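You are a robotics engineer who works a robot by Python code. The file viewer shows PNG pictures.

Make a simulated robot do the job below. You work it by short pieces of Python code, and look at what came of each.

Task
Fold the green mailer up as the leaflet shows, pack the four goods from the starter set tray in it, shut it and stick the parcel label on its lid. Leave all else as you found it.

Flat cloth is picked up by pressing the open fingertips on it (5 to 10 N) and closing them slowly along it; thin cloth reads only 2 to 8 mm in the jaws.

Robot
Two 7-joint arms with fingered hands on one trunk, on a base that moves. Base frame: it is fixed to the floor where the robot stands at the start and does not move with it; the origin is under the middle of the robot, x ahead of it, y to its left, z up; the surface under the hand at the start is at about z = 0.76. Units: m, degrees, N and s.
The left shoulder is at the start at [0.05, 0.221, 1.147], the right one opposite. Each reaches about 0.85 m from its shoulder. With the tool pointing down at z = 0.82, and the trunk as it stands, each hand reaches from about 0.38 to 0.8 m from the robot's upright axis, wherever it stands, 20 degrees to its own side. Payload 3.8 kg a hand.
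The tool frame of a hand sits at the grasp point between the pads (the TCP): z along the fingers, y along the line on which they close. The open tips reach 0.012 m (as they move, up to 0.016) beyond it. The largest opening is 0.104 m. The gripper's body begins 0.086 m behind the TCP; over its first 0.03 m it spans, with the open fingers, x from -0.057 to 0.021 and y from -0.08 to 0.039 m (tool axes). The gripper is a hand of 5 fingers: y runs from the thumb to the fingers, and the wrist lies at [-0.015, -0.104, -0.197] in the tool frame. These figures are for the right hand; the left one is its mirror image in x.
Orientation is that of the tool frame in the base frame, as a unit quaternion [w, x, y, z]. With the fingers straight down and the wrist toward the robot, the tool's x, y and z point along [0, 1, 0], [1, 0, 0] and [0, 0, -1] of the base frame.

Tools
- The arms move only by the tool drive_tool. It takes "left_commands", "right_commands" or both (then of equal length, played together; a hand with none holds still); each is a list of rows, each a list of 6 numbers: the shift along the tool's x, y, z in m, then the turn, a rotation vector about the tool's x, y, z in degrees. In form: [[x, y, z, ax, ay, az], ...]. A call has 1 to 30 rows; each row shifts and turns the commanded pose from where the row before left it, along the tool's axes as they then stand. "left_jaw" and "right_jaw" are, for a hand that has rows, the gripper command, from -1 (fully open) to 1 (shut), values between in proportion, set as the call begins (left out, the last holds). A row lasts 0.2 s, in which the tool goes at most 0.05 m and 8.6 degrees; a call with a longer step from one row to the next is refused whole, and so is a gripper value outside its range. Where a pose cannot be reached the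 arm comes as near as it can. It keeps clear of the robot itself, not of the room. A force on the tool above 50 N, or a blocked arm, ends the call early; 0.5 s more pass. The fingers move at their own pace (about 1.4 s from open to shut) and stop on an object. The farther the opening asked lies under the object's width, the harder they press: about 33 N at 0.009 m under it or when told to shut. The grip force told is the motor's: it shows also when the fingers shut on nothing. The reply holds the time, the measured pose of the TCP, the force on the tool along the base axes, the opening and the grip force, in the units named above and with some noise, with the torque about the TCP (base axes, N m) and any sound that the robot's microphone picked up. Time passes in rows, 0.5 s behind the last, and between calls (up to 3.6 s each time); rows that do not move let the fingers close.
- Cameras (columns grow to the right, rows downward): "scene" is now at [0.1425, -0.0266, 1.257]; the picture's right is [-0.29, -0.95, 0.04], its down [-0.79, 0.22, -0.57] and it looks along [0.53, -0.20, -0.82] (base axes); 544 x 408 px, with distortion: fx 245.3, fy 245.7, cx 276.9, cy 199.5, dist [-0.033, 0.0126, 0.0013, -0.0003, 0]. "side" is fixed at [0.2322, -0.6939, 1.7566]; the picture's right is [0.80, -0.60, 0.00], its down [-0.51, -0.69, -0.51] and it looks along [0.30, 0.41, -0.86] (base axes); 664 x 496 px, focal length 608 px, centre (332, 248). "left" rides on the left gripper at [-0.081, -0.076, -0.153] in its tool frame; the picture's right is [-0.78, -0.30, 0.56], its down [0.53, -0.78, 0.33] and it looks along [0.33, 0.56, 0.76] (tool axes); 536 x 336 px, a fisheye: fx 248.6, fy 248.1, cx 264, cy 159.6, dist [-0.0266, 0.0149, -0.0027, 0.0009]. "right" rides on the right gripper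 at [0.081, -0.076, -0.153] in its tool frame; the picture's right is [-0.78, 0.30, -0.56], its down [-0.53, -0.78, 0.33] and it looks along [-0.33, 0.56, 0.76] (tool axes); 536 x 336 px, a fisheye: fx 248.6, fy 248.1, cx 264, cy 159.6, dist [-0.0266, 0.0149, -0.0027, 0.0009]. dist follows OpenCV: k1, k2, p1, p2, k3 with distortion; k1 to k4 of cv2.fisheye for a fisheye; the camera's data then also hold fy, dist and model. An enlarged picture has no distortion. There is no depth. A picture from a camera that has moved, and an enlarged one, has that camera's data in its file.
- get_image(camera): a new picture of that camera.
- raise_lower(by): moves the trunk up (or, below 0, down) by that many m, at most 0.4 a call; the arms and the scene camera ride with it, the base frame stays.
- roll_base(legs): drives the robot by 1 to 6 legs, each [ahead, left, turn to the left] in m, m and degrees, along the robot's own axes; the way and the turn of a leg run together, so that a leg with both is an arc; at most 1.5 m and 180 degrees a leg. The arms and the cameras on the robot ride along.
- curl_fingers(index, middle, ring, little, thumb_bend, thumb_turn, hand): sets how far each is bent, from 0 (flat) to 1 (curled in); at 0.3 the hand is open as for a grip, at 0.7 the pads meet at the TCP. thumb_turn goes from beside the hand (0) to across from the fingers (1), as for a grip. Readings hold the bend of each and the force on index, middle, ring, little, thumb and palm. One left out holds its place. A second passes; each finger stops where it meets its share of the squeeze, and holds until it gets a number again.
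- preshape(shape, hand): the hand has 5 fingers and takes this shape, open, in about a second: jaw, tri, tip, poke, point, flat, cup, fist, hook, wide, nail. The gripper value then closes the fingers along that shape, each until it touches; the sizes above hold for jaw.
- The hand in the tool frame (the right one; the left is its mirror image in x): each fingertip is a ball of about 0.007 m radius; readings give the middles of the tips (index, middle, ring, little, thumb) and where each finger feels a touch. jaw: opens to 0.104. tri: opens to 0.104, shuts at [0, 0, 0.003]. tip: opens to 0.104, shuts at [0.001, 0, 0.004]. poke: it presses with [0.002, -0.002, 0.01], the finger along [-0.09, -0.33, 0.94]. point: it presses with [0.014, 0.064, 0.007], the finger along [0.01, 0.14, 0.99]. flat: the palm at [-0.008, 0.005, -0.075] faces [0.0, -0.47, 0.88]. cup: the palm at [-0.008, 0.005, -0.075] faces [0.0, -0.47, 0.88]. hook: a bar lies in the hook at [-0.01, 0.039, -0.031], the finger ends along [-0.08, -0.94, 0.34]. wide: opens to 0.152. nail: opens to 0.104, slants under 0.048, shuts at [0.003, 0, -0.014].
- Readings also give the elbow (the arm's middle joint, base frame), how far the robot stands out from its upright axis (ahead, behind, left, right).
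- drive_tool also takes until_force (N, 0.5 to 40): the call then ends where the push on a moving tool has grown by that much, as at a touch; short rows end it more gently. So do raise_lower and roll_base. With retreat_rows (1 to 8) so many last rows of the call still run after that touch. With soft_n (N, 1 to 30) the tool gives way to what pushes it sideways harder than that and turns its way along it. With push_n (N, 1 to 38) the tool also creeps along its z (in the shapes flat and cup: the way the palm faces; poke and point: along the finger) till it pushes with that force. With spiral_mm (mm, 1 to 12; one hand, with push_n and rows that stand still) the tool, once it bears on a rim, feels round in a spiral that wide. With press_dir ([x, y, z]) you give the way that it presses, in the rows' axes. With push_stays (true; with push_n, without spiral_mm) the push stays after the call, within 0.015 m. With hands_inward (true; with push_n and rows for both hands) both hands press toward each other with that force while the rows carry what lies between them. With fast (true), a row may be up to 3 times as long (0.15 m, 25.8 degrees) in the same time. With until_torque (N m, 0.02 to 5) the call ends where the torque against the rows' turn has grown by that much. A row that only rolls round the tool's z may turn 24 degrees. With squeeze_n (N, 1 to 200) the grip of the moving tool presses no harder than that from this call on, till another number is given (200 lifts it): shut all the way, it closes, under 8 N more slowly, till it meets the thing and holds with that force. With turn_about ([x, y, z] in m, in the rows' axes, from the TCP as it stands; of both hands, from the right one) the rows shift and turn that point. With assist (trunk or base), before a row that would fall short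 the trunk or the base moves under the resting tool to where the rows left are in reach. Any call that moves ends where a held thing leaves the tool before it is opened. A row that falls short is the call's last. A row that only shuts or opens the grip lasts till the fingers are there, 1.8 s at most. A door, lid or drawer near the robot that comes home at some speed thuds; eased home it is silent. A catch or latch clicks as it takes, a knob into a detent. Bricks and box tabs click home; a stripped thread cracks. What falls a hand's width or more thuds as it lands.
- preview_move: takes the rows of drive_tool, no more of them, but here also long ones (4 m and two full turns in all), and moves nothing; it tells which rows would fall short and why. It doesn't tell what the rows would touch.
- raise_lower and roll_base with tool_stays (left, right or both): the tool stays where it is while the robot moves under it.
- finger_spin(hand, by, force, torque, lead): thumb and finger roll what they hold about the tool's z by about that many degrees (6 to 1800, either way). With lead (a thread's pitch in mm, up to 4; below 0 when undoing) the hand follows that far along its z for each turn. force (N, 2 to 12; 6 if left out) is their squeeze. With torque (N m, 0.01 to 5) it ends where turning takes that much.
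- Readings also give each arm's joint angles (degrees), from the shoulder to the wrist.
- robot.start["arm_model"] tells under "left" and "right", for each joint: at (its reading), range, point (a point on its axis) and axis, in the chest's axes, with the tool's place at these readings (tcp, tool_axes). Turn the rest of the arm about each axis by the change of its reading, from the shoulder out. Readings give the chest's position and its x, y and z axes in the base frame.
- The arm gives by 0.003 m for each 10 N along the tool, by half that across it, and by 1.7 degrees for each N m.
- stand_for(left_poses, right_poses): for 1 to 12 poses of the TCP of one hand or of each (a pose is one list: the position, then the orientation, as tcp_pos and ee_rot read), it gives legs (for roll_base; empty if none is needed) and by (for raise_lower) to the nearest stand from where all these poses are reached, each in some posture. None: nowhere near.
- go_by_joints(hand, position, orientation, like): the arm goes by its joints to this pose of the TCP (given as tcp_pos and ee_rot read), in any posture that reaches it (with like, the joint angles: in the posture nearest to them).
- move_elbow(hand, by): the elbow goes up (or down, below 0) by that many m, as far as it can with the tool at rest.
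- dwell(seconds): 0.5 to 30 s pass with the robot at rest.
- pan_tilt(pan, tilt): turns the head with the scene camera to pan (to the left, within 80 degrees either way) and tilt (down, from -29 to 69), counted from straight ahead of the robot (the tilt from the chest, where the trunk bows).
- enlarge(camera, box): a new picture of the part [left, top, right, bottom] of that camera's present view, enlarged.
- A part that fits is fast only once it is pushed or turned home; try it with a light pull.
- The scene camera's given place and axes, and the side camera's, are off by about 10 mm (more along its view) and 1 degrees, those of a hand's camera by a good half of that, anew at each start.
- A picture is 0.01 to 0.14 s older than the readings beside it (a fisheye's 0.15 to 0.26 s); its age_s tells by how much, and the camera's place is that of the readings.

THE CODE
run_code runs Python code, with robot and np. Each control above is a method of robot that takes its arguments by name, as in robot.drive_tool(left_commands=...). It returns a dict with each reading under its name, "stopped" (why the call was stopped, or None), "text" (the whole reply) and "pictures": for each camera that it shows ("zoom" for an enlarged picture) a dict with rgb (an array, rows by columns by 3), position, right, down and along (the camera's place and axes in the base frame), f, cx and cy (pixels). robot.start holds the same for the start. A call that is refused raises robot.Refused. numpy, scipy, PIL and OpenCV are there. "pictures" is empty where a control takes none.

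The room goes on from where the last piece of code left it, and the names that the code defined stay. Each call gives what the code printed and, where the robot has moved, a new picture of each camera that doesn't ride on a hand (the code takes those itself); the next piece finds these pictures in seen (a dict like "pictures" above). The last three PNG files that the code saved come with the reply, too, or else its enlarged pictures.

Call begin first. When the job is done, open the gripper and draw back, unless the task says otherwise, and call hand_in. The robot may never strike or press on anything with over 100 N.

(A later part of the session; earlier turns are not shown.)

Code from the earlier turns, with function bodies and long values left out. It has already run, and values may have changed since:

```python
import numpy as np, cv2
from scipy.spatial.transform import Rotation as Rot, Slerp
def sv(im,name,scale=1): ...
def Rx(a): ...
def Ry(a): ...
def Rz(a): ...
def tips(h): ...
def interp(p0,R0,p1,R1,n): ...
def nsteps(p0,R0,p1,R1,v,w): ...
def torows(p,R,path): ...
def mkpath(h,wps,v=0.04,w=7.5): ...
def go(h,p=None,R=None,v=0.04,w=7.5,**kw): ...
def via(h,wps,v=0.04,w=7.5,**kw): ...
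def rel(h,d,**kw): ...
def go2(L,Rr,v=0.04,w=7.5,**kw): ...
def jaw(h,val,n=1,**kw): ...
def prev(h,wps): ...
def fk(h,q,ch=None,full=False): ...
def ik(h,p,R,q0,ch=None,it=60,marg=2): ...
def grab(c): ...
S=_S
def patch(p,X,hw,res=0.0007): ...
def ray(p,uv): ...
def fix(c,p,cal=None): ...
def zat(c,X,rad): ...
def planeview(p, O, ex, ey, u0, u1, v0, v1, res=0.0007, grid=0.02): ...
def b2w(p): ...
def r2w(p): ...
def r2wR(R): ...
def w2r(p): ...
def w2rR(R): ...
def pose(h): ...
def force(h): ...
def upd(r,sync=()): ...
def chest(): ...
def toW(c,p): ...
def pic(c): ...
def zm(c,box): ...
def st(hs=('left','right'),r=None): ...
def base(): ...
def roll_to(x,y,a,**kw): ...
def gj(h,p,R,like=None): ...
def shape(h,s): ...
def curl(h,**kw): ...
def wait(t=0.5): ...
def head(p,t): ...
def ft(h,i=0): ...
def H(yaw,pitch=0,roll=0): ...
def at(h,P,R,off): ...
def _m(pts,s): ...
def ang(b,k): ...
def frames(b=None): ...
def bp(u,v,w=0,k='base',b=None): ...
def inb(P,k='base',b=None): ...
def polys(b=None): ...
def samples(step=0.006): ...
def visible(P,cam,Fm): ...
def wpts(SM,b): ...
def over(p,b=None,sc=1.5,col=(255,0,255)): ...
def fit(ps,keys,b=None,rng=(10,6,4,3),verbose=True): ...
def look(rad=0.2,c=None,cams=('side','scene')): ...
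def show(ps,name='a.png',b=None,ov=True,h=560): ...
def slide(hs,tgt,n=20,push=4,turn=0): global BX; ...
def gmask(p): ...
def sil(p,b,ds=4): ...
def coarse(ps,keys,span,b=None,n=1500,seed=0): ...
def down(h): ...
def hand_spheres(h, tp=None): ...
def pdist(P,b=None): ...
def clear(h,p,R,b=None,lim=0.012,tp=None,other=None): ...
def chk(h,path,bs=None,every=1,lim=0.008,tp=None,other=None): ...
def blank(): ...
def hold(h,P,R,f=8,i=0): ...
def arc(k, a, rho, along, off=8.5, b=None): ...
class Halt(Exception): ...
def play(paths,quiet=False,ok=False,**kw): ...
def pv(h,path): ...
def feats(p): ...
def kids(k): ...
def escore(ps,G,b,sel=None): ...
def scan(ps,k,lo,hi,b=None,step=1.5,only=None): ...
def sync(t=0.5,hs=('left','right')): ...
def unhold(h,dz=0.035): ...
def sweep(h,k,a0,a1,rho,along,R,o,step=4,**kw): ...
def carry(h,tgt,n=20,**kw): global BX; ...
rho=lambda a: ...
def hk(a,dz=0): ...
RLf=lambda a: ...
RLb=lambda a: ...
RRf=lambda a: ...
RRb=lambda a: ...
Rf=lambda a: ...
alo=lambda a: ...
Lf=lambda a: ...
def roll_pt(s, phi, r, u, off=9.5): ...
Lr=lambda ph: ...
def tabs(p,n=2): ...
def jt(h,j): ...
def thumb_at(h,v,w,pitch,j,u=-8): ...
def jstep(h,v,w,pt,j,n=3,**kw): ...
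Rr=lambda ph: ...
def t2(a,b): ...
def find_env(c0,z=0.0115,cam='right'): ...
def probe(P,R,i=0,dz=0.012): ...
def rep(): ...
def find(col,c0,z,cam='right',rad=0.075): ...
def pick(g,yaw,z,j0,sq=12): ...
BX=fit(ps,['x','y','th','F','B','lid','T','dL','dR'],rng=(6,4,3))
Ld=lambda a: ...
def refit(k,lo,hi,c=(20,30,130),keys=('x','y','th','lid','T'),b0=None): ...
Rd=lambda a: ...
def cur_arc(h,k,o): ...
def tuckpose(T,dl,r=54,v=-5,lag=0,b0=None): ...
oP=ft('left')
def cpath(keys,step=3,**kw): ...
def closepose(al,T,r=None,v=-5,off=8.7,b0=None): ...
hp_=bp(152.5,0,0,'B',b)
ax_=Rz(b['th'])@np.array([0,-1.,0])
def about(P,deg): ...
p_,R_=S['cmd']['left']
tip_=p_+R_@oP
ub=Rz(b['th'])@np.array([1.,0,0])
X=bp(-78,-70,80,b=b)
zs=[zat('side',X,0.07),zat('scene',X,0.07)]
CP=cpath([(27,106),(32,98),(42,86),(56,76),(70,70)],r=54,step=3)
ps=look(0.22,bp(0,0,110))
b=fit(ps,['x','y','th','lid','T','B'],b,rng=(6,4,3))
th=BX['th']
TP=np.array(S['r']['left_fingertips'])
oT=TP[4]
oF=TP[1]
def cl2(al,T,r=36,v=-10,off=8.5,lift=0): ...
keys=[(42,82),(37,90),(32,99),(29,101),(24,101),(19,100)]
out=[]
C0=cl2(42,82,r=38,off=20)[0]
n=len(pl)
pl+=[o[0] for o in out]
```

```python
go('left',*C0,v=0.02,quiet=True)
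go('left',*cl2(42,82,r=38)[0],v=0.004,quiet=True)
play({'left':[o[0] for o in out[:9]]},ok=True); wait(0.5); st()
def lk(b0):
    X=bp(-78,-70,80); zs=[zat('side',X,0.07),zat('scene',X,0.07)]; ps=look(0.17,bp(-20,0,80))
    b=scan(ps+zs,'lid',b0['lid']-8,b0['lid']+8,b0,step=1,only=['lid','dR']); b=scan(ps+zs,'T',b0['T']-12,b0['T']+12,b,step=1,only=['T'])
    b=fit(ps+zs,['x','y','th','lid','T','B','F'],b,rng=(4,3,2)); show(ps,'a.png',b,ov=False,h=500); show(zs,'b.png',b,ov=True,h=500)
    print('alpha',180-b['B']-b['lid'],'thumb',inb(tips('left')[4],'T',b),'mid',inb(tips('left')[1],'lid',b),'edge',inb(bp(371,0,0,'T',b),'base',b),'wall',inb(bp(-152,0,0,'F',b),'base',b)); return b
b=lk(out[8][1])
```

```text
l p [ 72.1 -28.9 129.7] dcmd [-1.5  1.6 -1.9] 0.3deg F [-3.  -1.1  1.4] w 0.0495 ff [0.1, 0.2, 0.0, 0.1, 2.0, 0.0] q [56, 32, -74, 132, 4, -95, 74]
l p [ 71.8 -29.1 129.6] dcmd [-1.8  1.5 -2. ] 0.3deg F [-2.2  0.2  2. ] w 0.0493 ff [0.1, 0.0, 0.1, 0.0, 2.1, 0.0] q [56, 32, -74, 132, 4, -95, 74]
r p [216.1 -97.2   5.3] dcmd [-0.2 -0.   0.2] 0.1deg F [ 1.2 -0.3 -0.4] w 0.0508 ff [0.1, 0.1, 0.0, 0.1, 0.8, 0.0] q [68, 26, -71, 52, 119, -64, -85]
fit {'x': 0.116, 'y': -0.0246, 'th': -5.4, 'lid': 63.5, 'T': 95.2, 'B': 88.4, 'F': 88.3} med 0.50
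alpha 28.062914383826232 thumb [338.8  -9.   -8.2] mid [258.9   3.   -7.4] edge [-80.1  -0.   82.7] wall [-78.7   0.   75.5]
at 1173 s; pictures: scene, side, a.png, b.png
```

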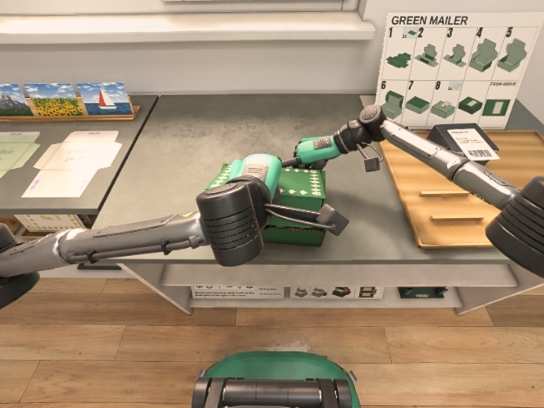

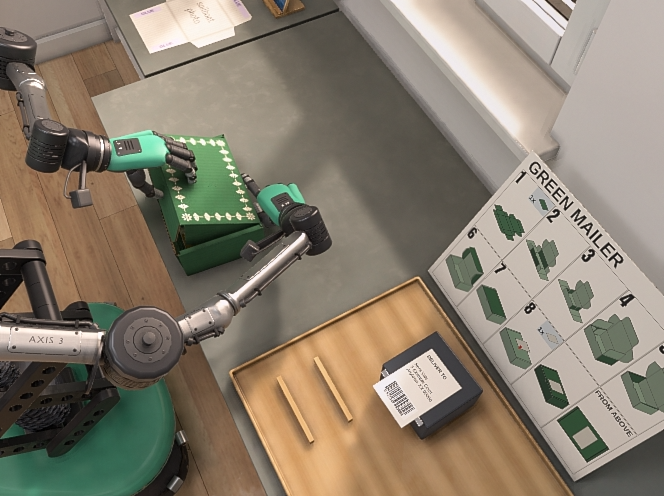

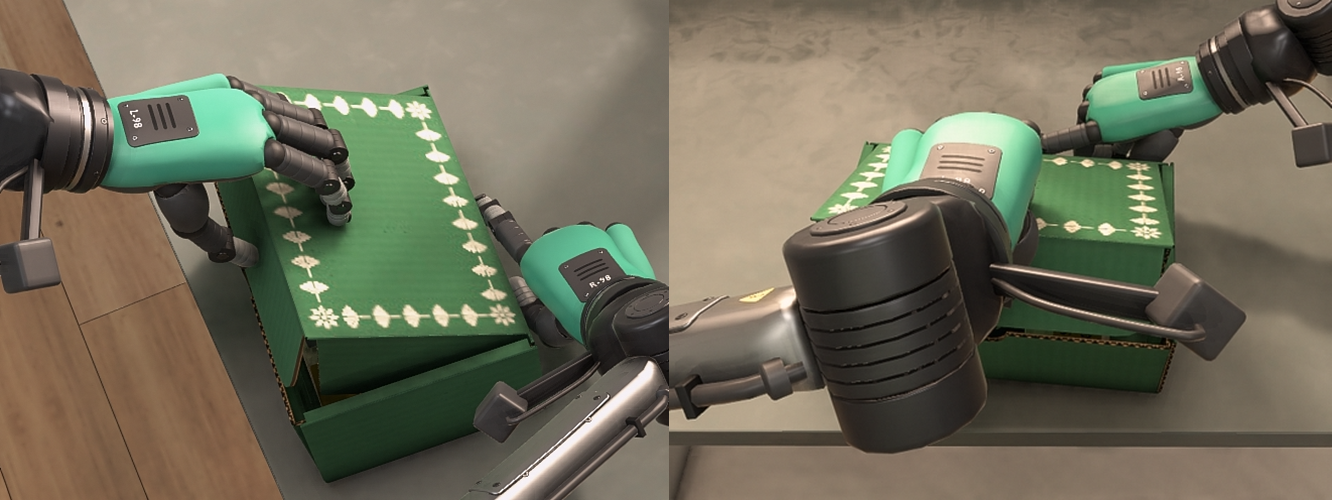

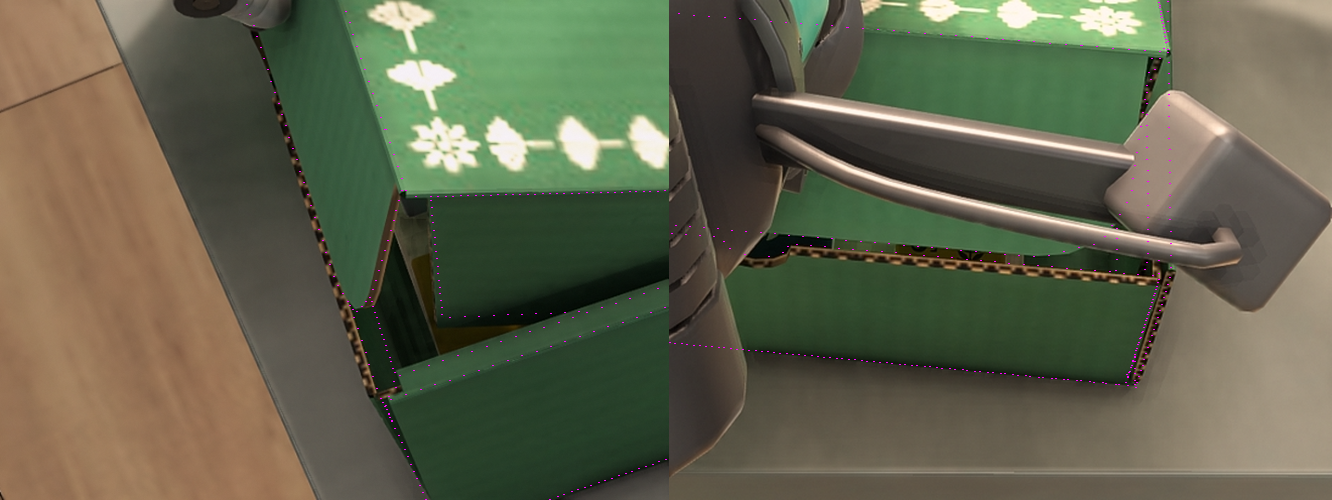

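```python
o2=[cl2(29,T,r=35) for T in (103,105,107,109)]
play({'left':[o[0] for o in o2]},ok=True); wait(0.5); st()
b=lk(dict(b,T=101))
```

```text
l p [ 76.7 -30.7 128.9] dcmd [-1.5  0.3 -0.3] 0.3deg F [-2.6 -0.4  1.1] w 0.0495 ff [0.0, 0.3, 0.0, 0.0, 2.9, 0.1] q [56, 32, -74, 131, 5, -95, 74]
l p [ 77.1 -30.9 129.1] dcmd [-1.1  0.  -0.1] 0.3deg F [-2.   0.1  0.9] w 0.0499 ff [0.0, 0.0, 0.0, 0.0, 2.9, 0.0] q [56, 32, -73, 131, 5, -95, 74]
r p [216.1 -97.2   5.4] dcmd [-0.2 -0.   0.3] 0.0deg F [ 1.1 -1.4  0.1] w 0.0508 ff [0.1, 0.0, 0.0, 0.0, 1.0, 0.1] q [68, 26, -71, 52, 119, -64, -85]
fit {'x': 0.1167, 'y': -0.0244, 'th': -5.7, 'lid': 62.8, 'T': 101.8, 'B': 88.8, 'F': 88.3} med 0.49
alpha 28.39012819998954 thumb [337.3 -10.5  -7.1] mid [253.8   1.4  -8.5] edge [-73.2   0.   81. ] wall [-78.7   0.   75.5]
at 1175 s; pictures: scene, side, a.png, b.png
```

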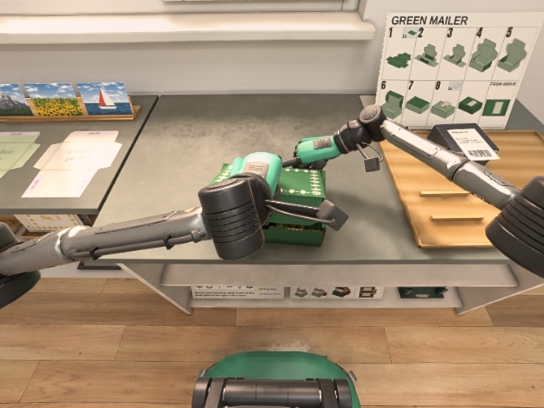

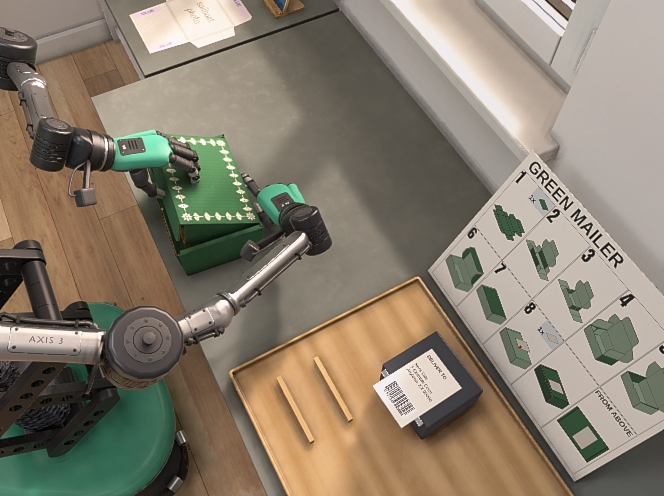

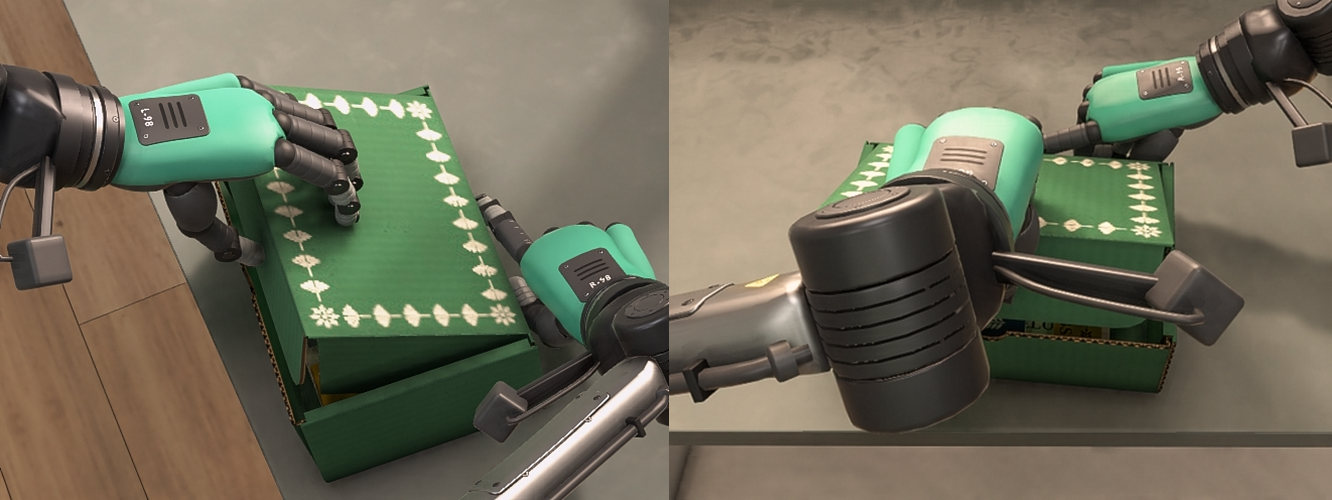

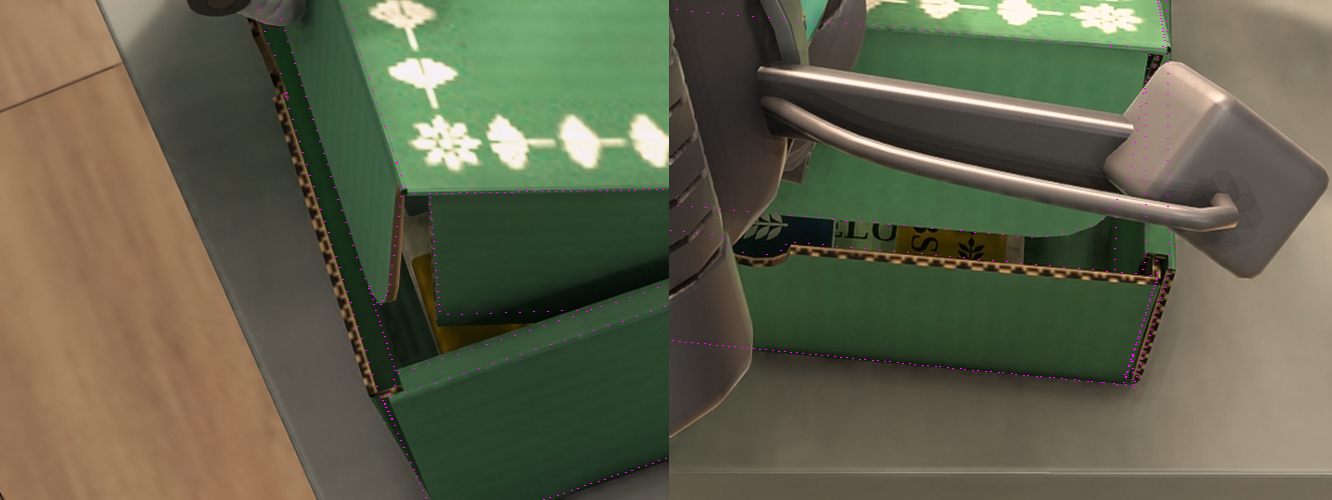

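```python
o3=[cl2(a,109.5,r=35) for a in np.linspace(28,20,9)]
play({'left':[o[0] for o in o3]},ok=True); wait(0.5); st()
b=lk(dict(b,lid=b['lid']+8.5,T=101))
```

```text
l p [ 70.3 -29.4 109.3] dcmd [-1.5  1.  -1.2] 0.4deg F [-3.  -0.3  1.2] w 0.0484 ff [0.1, 0.5, 0.0, 0.0, 2.3, 0.0] q [54, 35, -82, 132, -12, -91, 80]
l p [ 70.8 -29.4 109.5] dcmd [-1.1  1.  -1. ] 0.4deg F [-2.7  0.7  1.4] w 0.0496 ff [0.0, 0.3, 0.0, 0.0, 2.6, 0.0] q [54, 35, -82, 132, -12, -91, 79]
r p [216.3 -97.2   5.5] dcmd [0.  0.  0.4] 0.1deg F [2.2 1.1 0.1] w 0.0496 ff [0.9, 0.1, 0.0, 0.1, 1.0, 0.0] q [68, 26, -71, 52, 119, -64, -86]
fit {'x': 0.1189, 'y': -0.0248, 'th': -5.8, 'lid': 69.7, 'T': 104.7, 'B': 90.6, 'F': 87.0} med 0.52
alpha 19.686829400018624 thumb [337.8  -9.8  -6.7] mid [253.3   2.2  -7.6] edge [-71.1   0.   57.6] wall [-80.5   0.   75.4]
at 1178 s; pictures: scene, side, a.png, b.png
```

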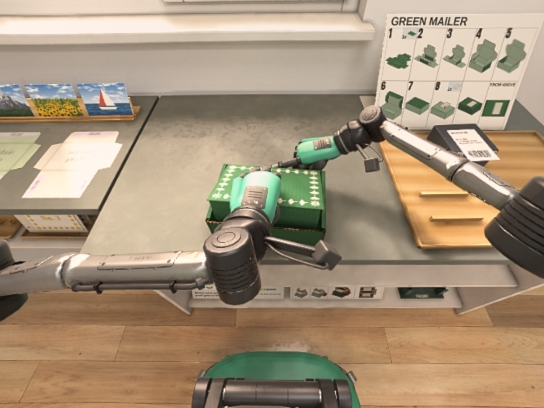

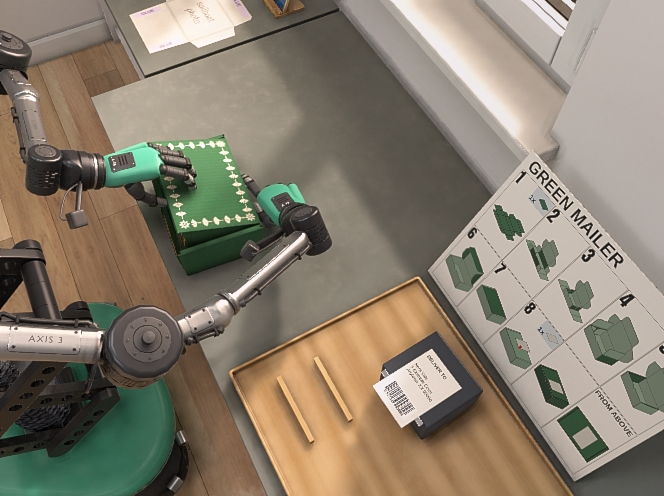

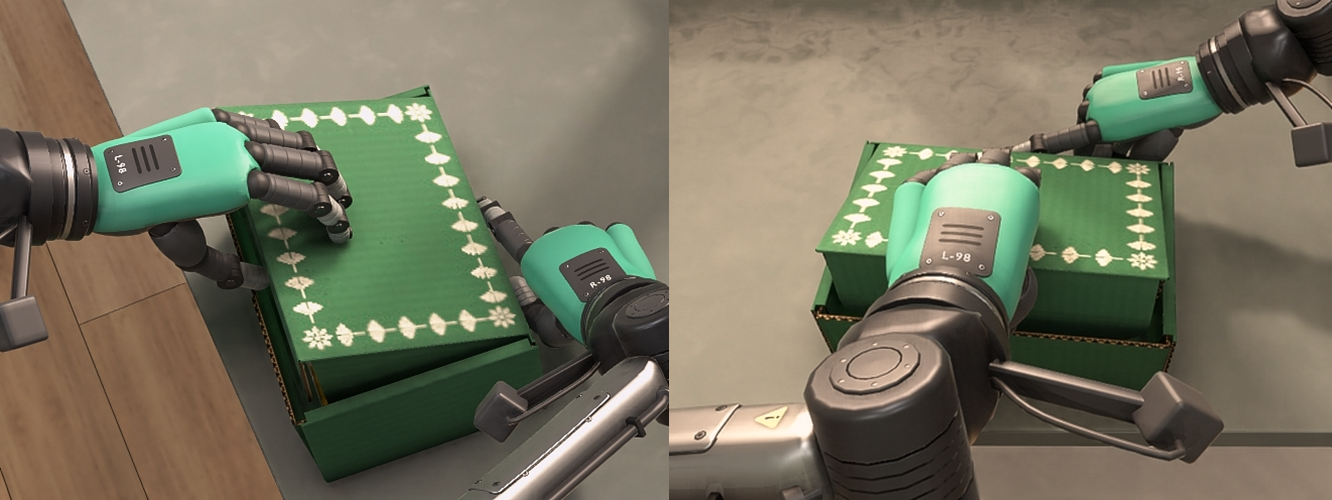

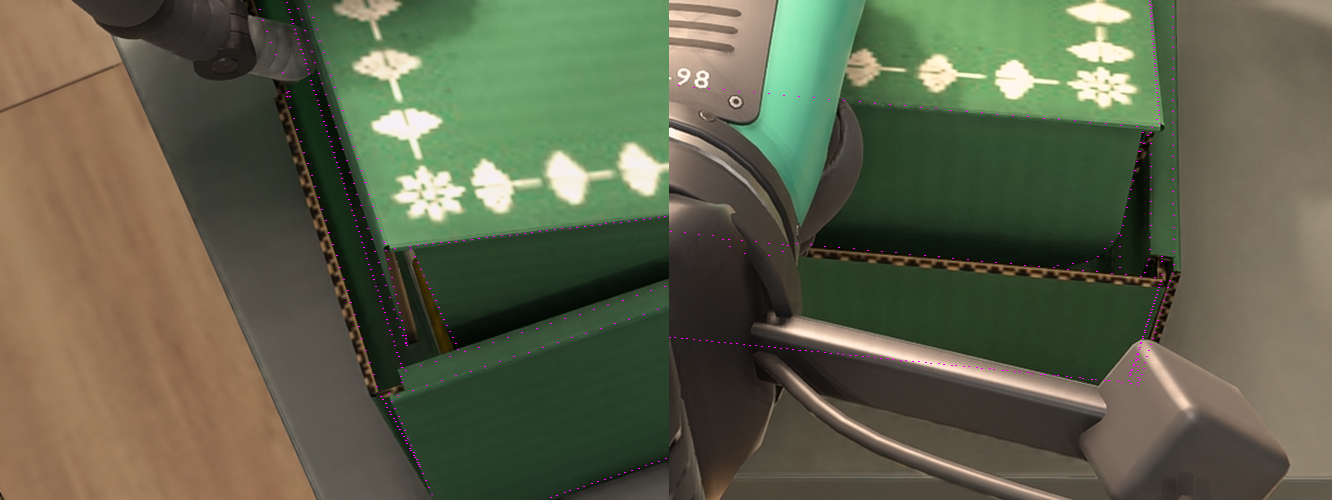

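```python
curl('left',thumb_bend=0.3); wait(0.5); st(); print(S['r']['left_fingertips'])
BX.update({k:b[k] for k in ('x','y','th','F','B','lid','T')}); th=BX['th']
oF=ft('left',1); p_,R_=S['cmd']['left']; q_=inb(p_+R_@oF,'lid'); print(q_)
def lidpose(al,pt=-22):
    bb=dict(BX,lid=180-BX['B']-al); return at('left',bp(q_[0],q_[1],q_[2],'lid',bb),H(th,pt),oF),bb
al=180-BX['B']-BX['lid']; pt0=np.degrees(np.arctan2(-R_[0,2],-R_[2,2])); print(pt0)
o4=[lidpose(a,np.interp(a,[4,al],[-14,pt0])) for a in np.linspace(al,4,14)[1:]]
chk('left',[o[0] for o in o4],[o[1] for o in o4],every=4)
play({'left':[o[0] for o in o4]},ok=True); wait(0.5); st()
b=lk(dict(BX,lid=180-BX['B']-4,T=93))
```

```text
l p [ 71.7 -29.2 108.8] dcmd [-0.1  1.2 -1.7] 0.2deg F [0.5 1.  0.6] w 0.0763 ff [0.1, 0.6, 0.1, 0.0, 0.1, 0.0] q [54, 35, -82, 132, -12, -91, 80]
r p [216.2 -97.3   5.1] dcmd [-0.1 -0.1  0. ] 0.0deg F [ 0.2 -0.1  0.1] w 0.0515 ff [0.0, 0.1, 0.0, 0.0, 0.9, 0.0] q [68, 26, -71, 52, 119, -64, -86]
[[-0.0067, 0.0319, 0.0037], [0.0115, 0.0318, 0.0049], [0.0269, 0.0329, 0.0011], [0.0423, 0.0344, -0.0112], [0.0029, -0.0581, 0.0005]]
[252.6   1.6  -8.9]
-25.16697159619236
0 {'lid:f0': 2, 'lid:f2': 4, 'lid:f1': 1}  
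4 {'lid:f0': 2, 'lid:f2': 4, 'lid:f1': 1}  
8 {'lid:f0': 2, 'lid:f2': 5, 'lid:f1': 1}  
12 {'lid:f0': 2, 'lid:f2': 5, 'lid:f1': 1}  
l p [ 62.8 -29.   89.7] dcmd [ 0.2 -0.1 -0.7] 0.2deg F [0.9 0.2 1.6] w 0.0763 ff [0.0, 1.5, 0.1, 0.0, 0.0, 0.1] q [54, 34, -78, 130, 3, -91, 76]
l p [ 62.7 -29.1  89.7] dcmd [ 0.1 -0.1 -0.7] 0.2deg F [1.6 0.3 1.4] w 0.0763 ff [0.1, 1.5, 0.1, 0.0, 0.0, 0.0] q [54, 34, -78, 130, 2, -91, 76]
r p [216.2 -97.2   5.2] dcmd [-0.1 -0.   0.1] 0.1deg F [-0.2 -0.5 -0.2] w 0.0537 ff [0.1, 0.0, 0.0, 0.0, 0.3, 0.0] q [68, 26, -71, 52, 119, -64, -86]
fit {'x': 0.1165, 'y': -0.0251, 'th': -5.8, 'lid': 85.0, 'T': 87.3, 'B': 90.7, 'F': 88.5} med 0.39
alpha 4.325539878727611 thumb [320.9  -4.7 -34.9] mid [249.8   1.4 -10. ] edge [-81.9  -0.   18.8] wall [-78.4  -0.   75.5]
at 1183 s; pictures: scene, side, a.png, b.png
```

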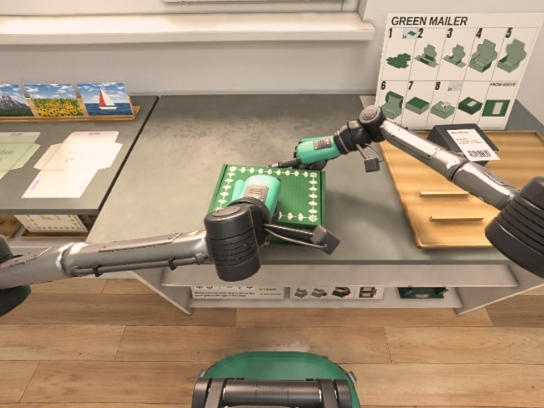

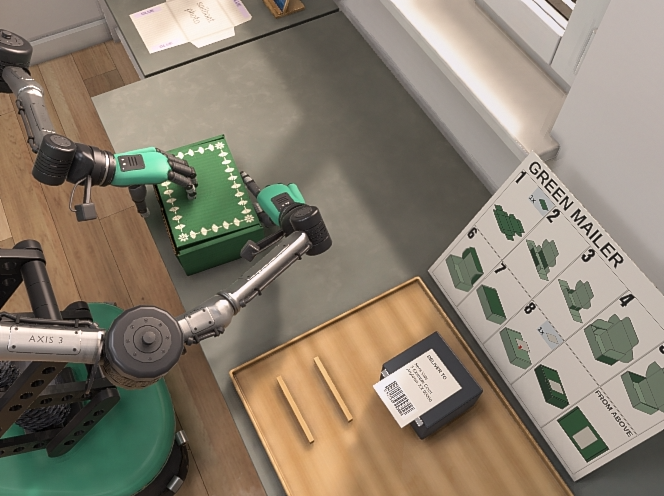

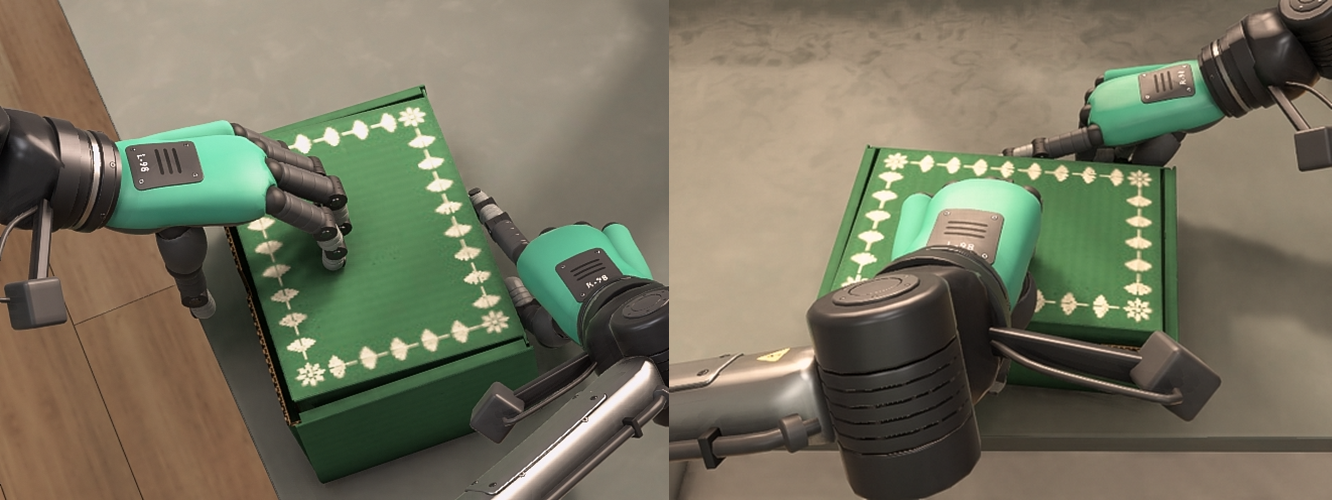

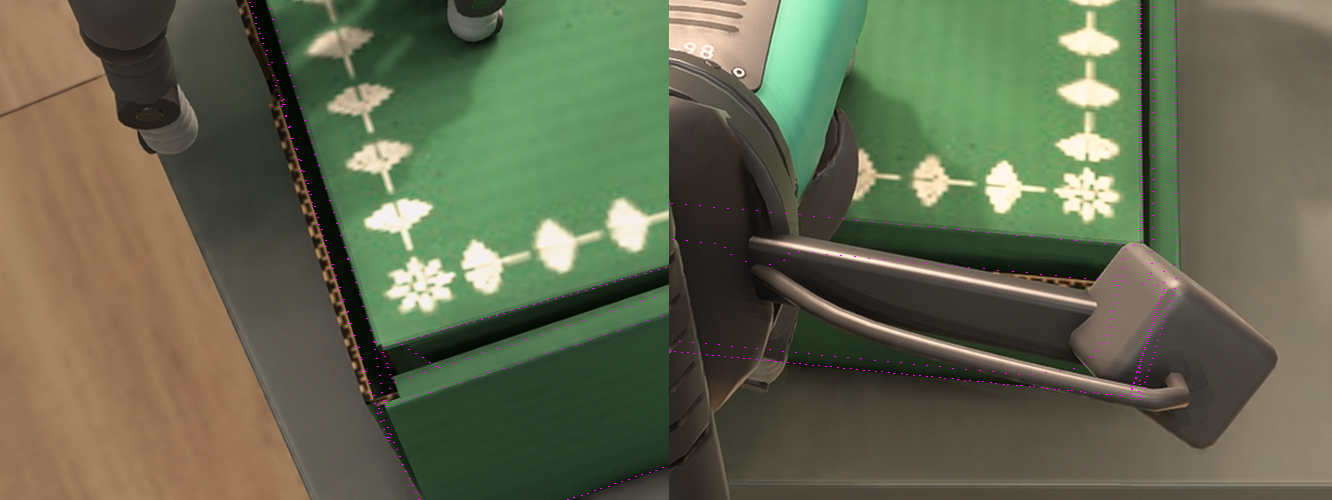

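```python
BX.update({k:b[k] for k in ('x','y','th','F','B','lid')}); BX['T']=90
for i in range(5):
    r=rel('left',[0,0,-0.003],v=0.0015,quiet=True,ok=True); wait(0.5)
    f=force('left'); ff=S['r']['left_finger forces']; print(i,np.round(pose('left')[0]*1000,1),np.round(f,1),ff,inb(tips('left')[1],'base'),[l for l in (r['text']+S['r']['text']).split('\n') if 'sound' in l or 'click' in l])
    if sum(ff[:4])>6: break
b=lk(dict(BX,lid=180-BX['B']+1,T=90))
```

```text
0 [ 61.8 -27.2  85.4] [-0.1 -0.1  1.4] [0.0, 1.3, 0.0, 0.0, 0.0, 0.1] [-21.8   3.2  89. ] []
1 [ 62.1 -28.8  82.5] [-0.1 -1.1  1.4] [0.1, 1.2, 0.1, 0.1, 0.0, 0.0] [-21.9   1.3  86. ] []
2 [ 63.6 -28.8  79.2] [ 0.5 -0.5  1.8] [0.0, 1.3, 0.0, 0.0, 0.0, 0.1] [-20.5   1.5  82.7] []
3 [ 61.9 -28.4  78.1] [-0.1  0.5  4.6] [0.6, 3.5, 0.1, 0.0, 0.0, 0.1] [-22.2   1.7  81.7] []
4 [ 64.3 -27.8  78.6] [-1.2  1.9  8.5] [3.1, 5.8, 0.0, 0.0, 0.0, 0.0] [-20.    2.6  82.5] []
fit {'x': 0.1167, 'y': -0.0248, 'th': -6.1, 'lid': 91.9, 'T': 80.9, 'B': 90.8, 'F': 88.5} med 0.61
alpha -2.7318260049400607 thumb [313.9  -4.1 -33.9] mid [247.7   2.3 -11.1] edge [-81.6   0.    0.3] wall [-78.4  -0.   75.5]
at 1188 s; pictures: scene, side, a.png, b.png
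```

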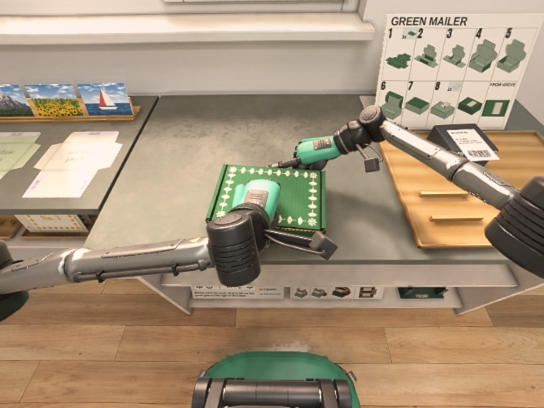

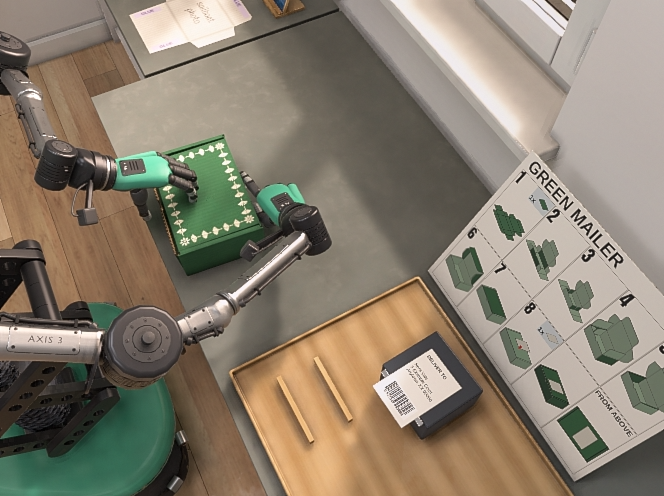

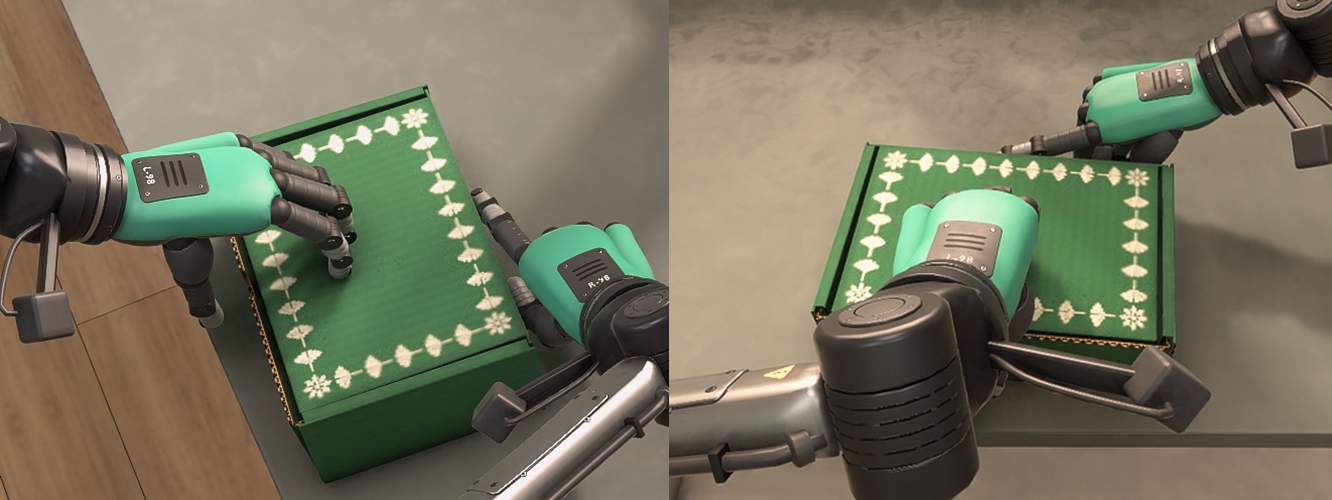

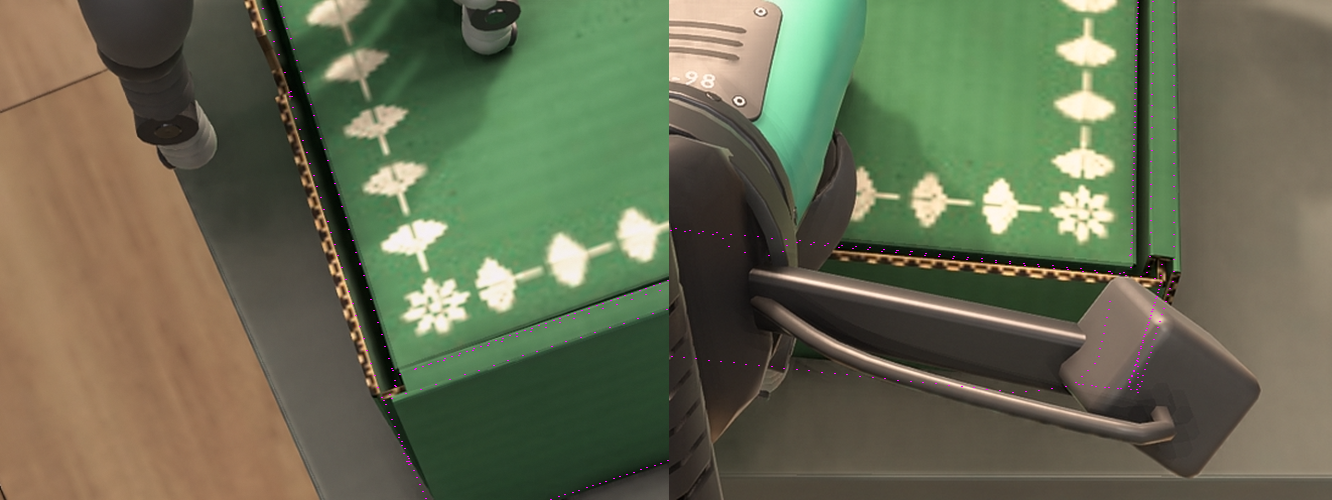

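```python
rel('left',[0,0,0.02],v=0.002,quiet=True,ok=True)
rel('left',[0,0,0.06],v=0.02,quiet=True,ok=True)
go('left',(0.06,0.26,0.2),H(-25,-5),quiet=True)
def lk2(b0,rad=0.17):
    ps=look(rad,bp(0,0,60,b=b0))
    b=scan(ps,'lid',b0['lid']-20,b0['lid']+4,b0,step=0.5,only=['lid']); b=fit(ps,['x','y','th','lid','B','F'],b,rng=(4,3,2)); show(ps,'a.png',b,ov=False,h=650)
    print('alpha',round(180-b['B']-b['lid'],1),'front edge',inb(bp(302,0,0,'lid',b),'base',b)); return ps,b
ps,b=lk2(dict(b,T=88))
wait(20); ps,b=lk2(b); show(ps,'b.png',b,h=650)
```

```text
l p [ 61.8  70.7 164.2] dcmd [   1.8 -189.3  -35.8] 13.9deg F [-1.2 -0.4 -0.1] w 0.0762 ff [0.0, 0.0, 0.0, 0.0, 0.0, 0.0] q [56, 59, -59, 144, 29, -81, 64]
  !! ['left hand out of reach, approached as far as the arm can: row 3 (row 3: joint 4 at its end (1 is at the shoulder); short by 0.011 m and 1.0 degrees)']
Traceback (most recent call last):
  File "code158", line 3, in <module>
    go('left',(0.06,0.26,0.2),H(-25,-5),quiet=True)
    ~~^^^^^^^^^^^^^^^^^^^^^^^^^^^^^^^^^^^^^^^^^^^^^
Halt: stopped
at 1192 s; pictures: scene, side
```

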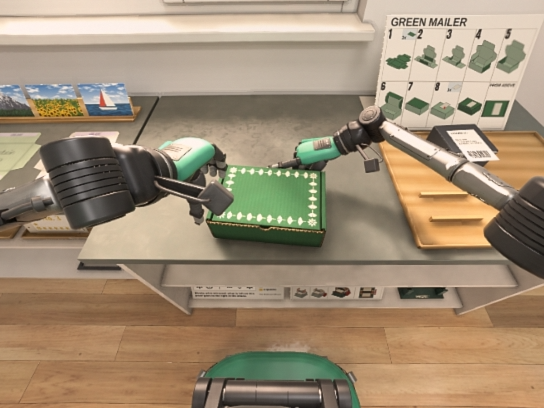

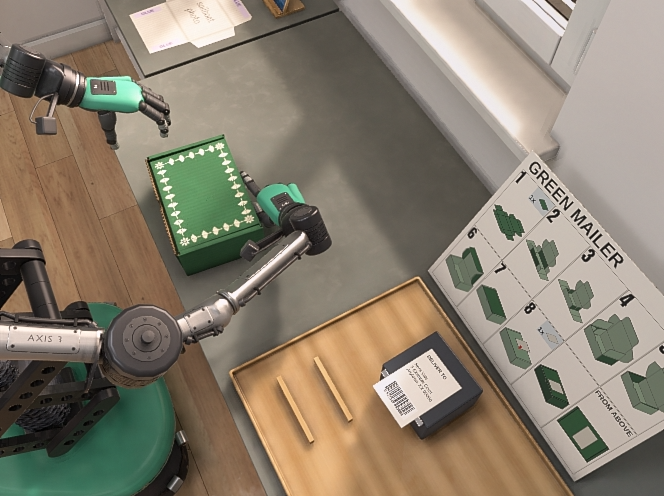

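```python
via('left',[((0.13,0.14,0.2),H(-20,-5)),((0.12,0.30,0.22),H(-35,0))],quiet=True)
S['cmd']['right']=pose('right'); p_,R_=S['cmd']['right']
via('right',[(p_+[0.008,0,0],R_)],v=0.004,quiet=True,ok=True)
via('right',[(p_+[0.012,-0.06,0.015],R_),(p_+[0.0,-0.15,0.08],R_),((0.10,-0.33,0.22),H(50))],v=0.03,ok=True)
def lk2(b0,rad=0.17):
    ps=look(rad,bp(0,0,60,b=b0))
    b=scan(ps,'lid',b0['lid']-20,b0['lid']+4,b0,step=0.5,only=['lid']); b=fit(ps,['x','y','th','lid','B','F'],b,rng=(4,3,2)); show(ps,'a.png',b,ov=False,h=650)
    print('alpha',round(180-b['B']-b['lid'],1),'front edge',inb(bp(302,0,0,'lid',b),'base',b)); return ps,b
ps,b=lk2(dict(b,T=88))
wait(20); ps,b=lk2(b); show(ps,'b.png',b,h=650)
```

```text
r p [  98.9 -330.8  218.5] dcmd [-1.1 -0.8 -1.5] 0.4deg F [-0.3  0.  -0.6] w 0.0538 ff [0.0, 0.1, 0.1, 0.0, 0.0, 0.1] q [78, 86, -63, 114, 106, -62, -25]
fit {'x': 0.1167, 'y': -0.0232, 'th': -5.4, 'lid': 91.9, 'B': 91.1, 'F': 88.4} med 0.53
alpha -3.0 front edge [-74.2  -0.   68.2]
fit {'x': 0.1165, 'y': -0.0227, 'th': -5.4, 'lid': 91.0, 'B': 90.7, 'F': 88.5} med 0.50
alpha -1.7 front edge [-73.9   0.   71.5]
at 1219 s; pictures: scene, side, a.png, b.png
```

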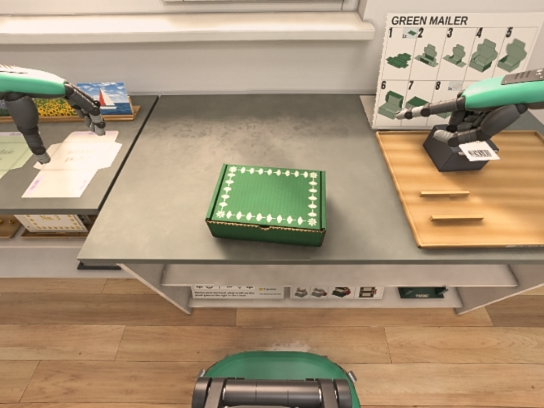

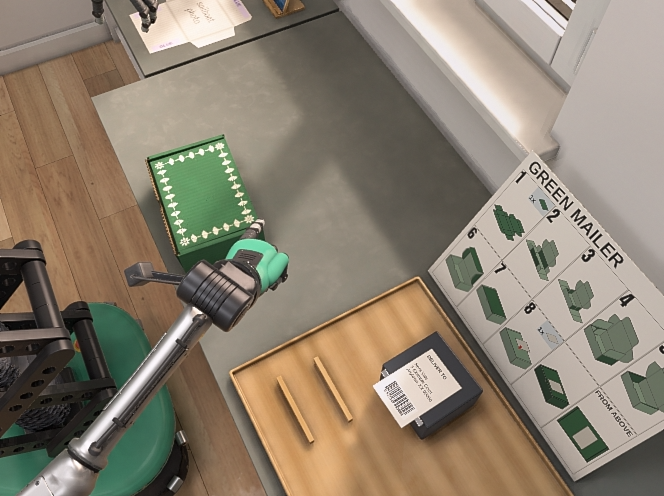

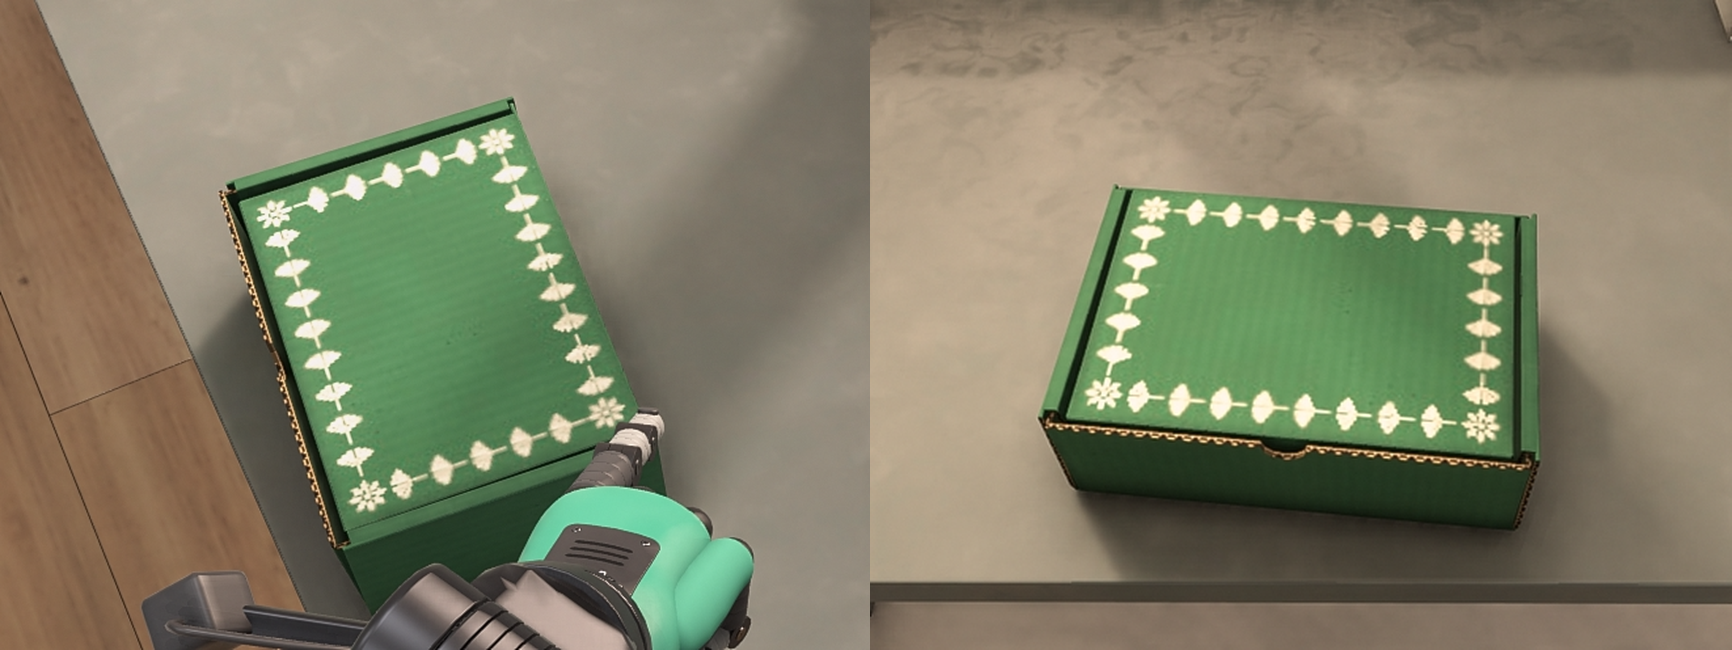

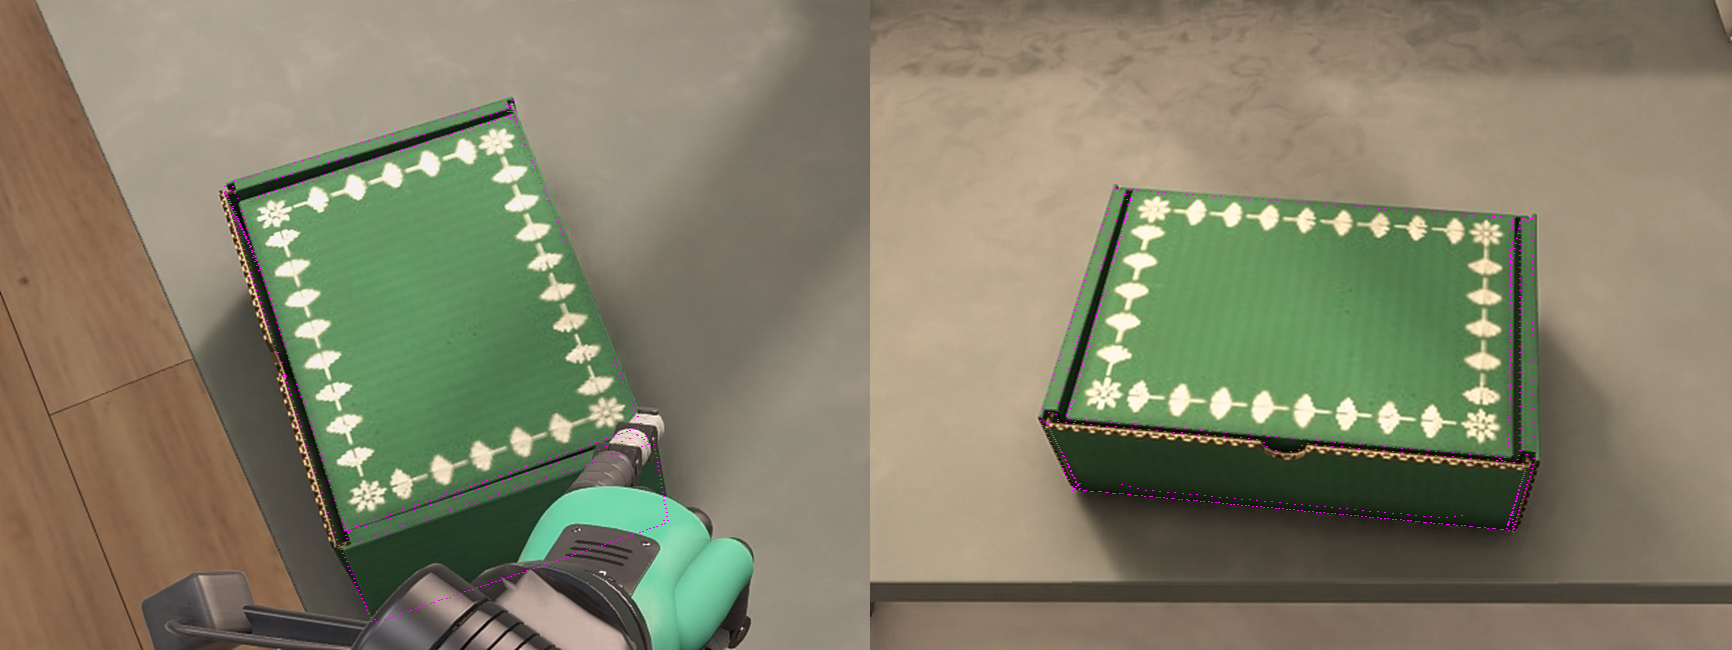

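```python
BX.update({k:b[k] for k in ('x','y','th','F','B','lid')}); BX['T']=88
z1=zm('side',[525,385,655,482]); sv(z1,'a.png',1.5)
z2=zat('side',np.array([0.28,-0.53,0.08]),0.11); sv(z2,'b.png',1.5)
z3=zm('side',[470,290,600,420]); sv(z3,'c.png',1.5)
print(z1['rgb'].shape,z2['rgb'].shape)
```

```text
(496, 664, 3) (496, 664, 3)
at 1219 s; pictures: a.png, b.png, c.png
```

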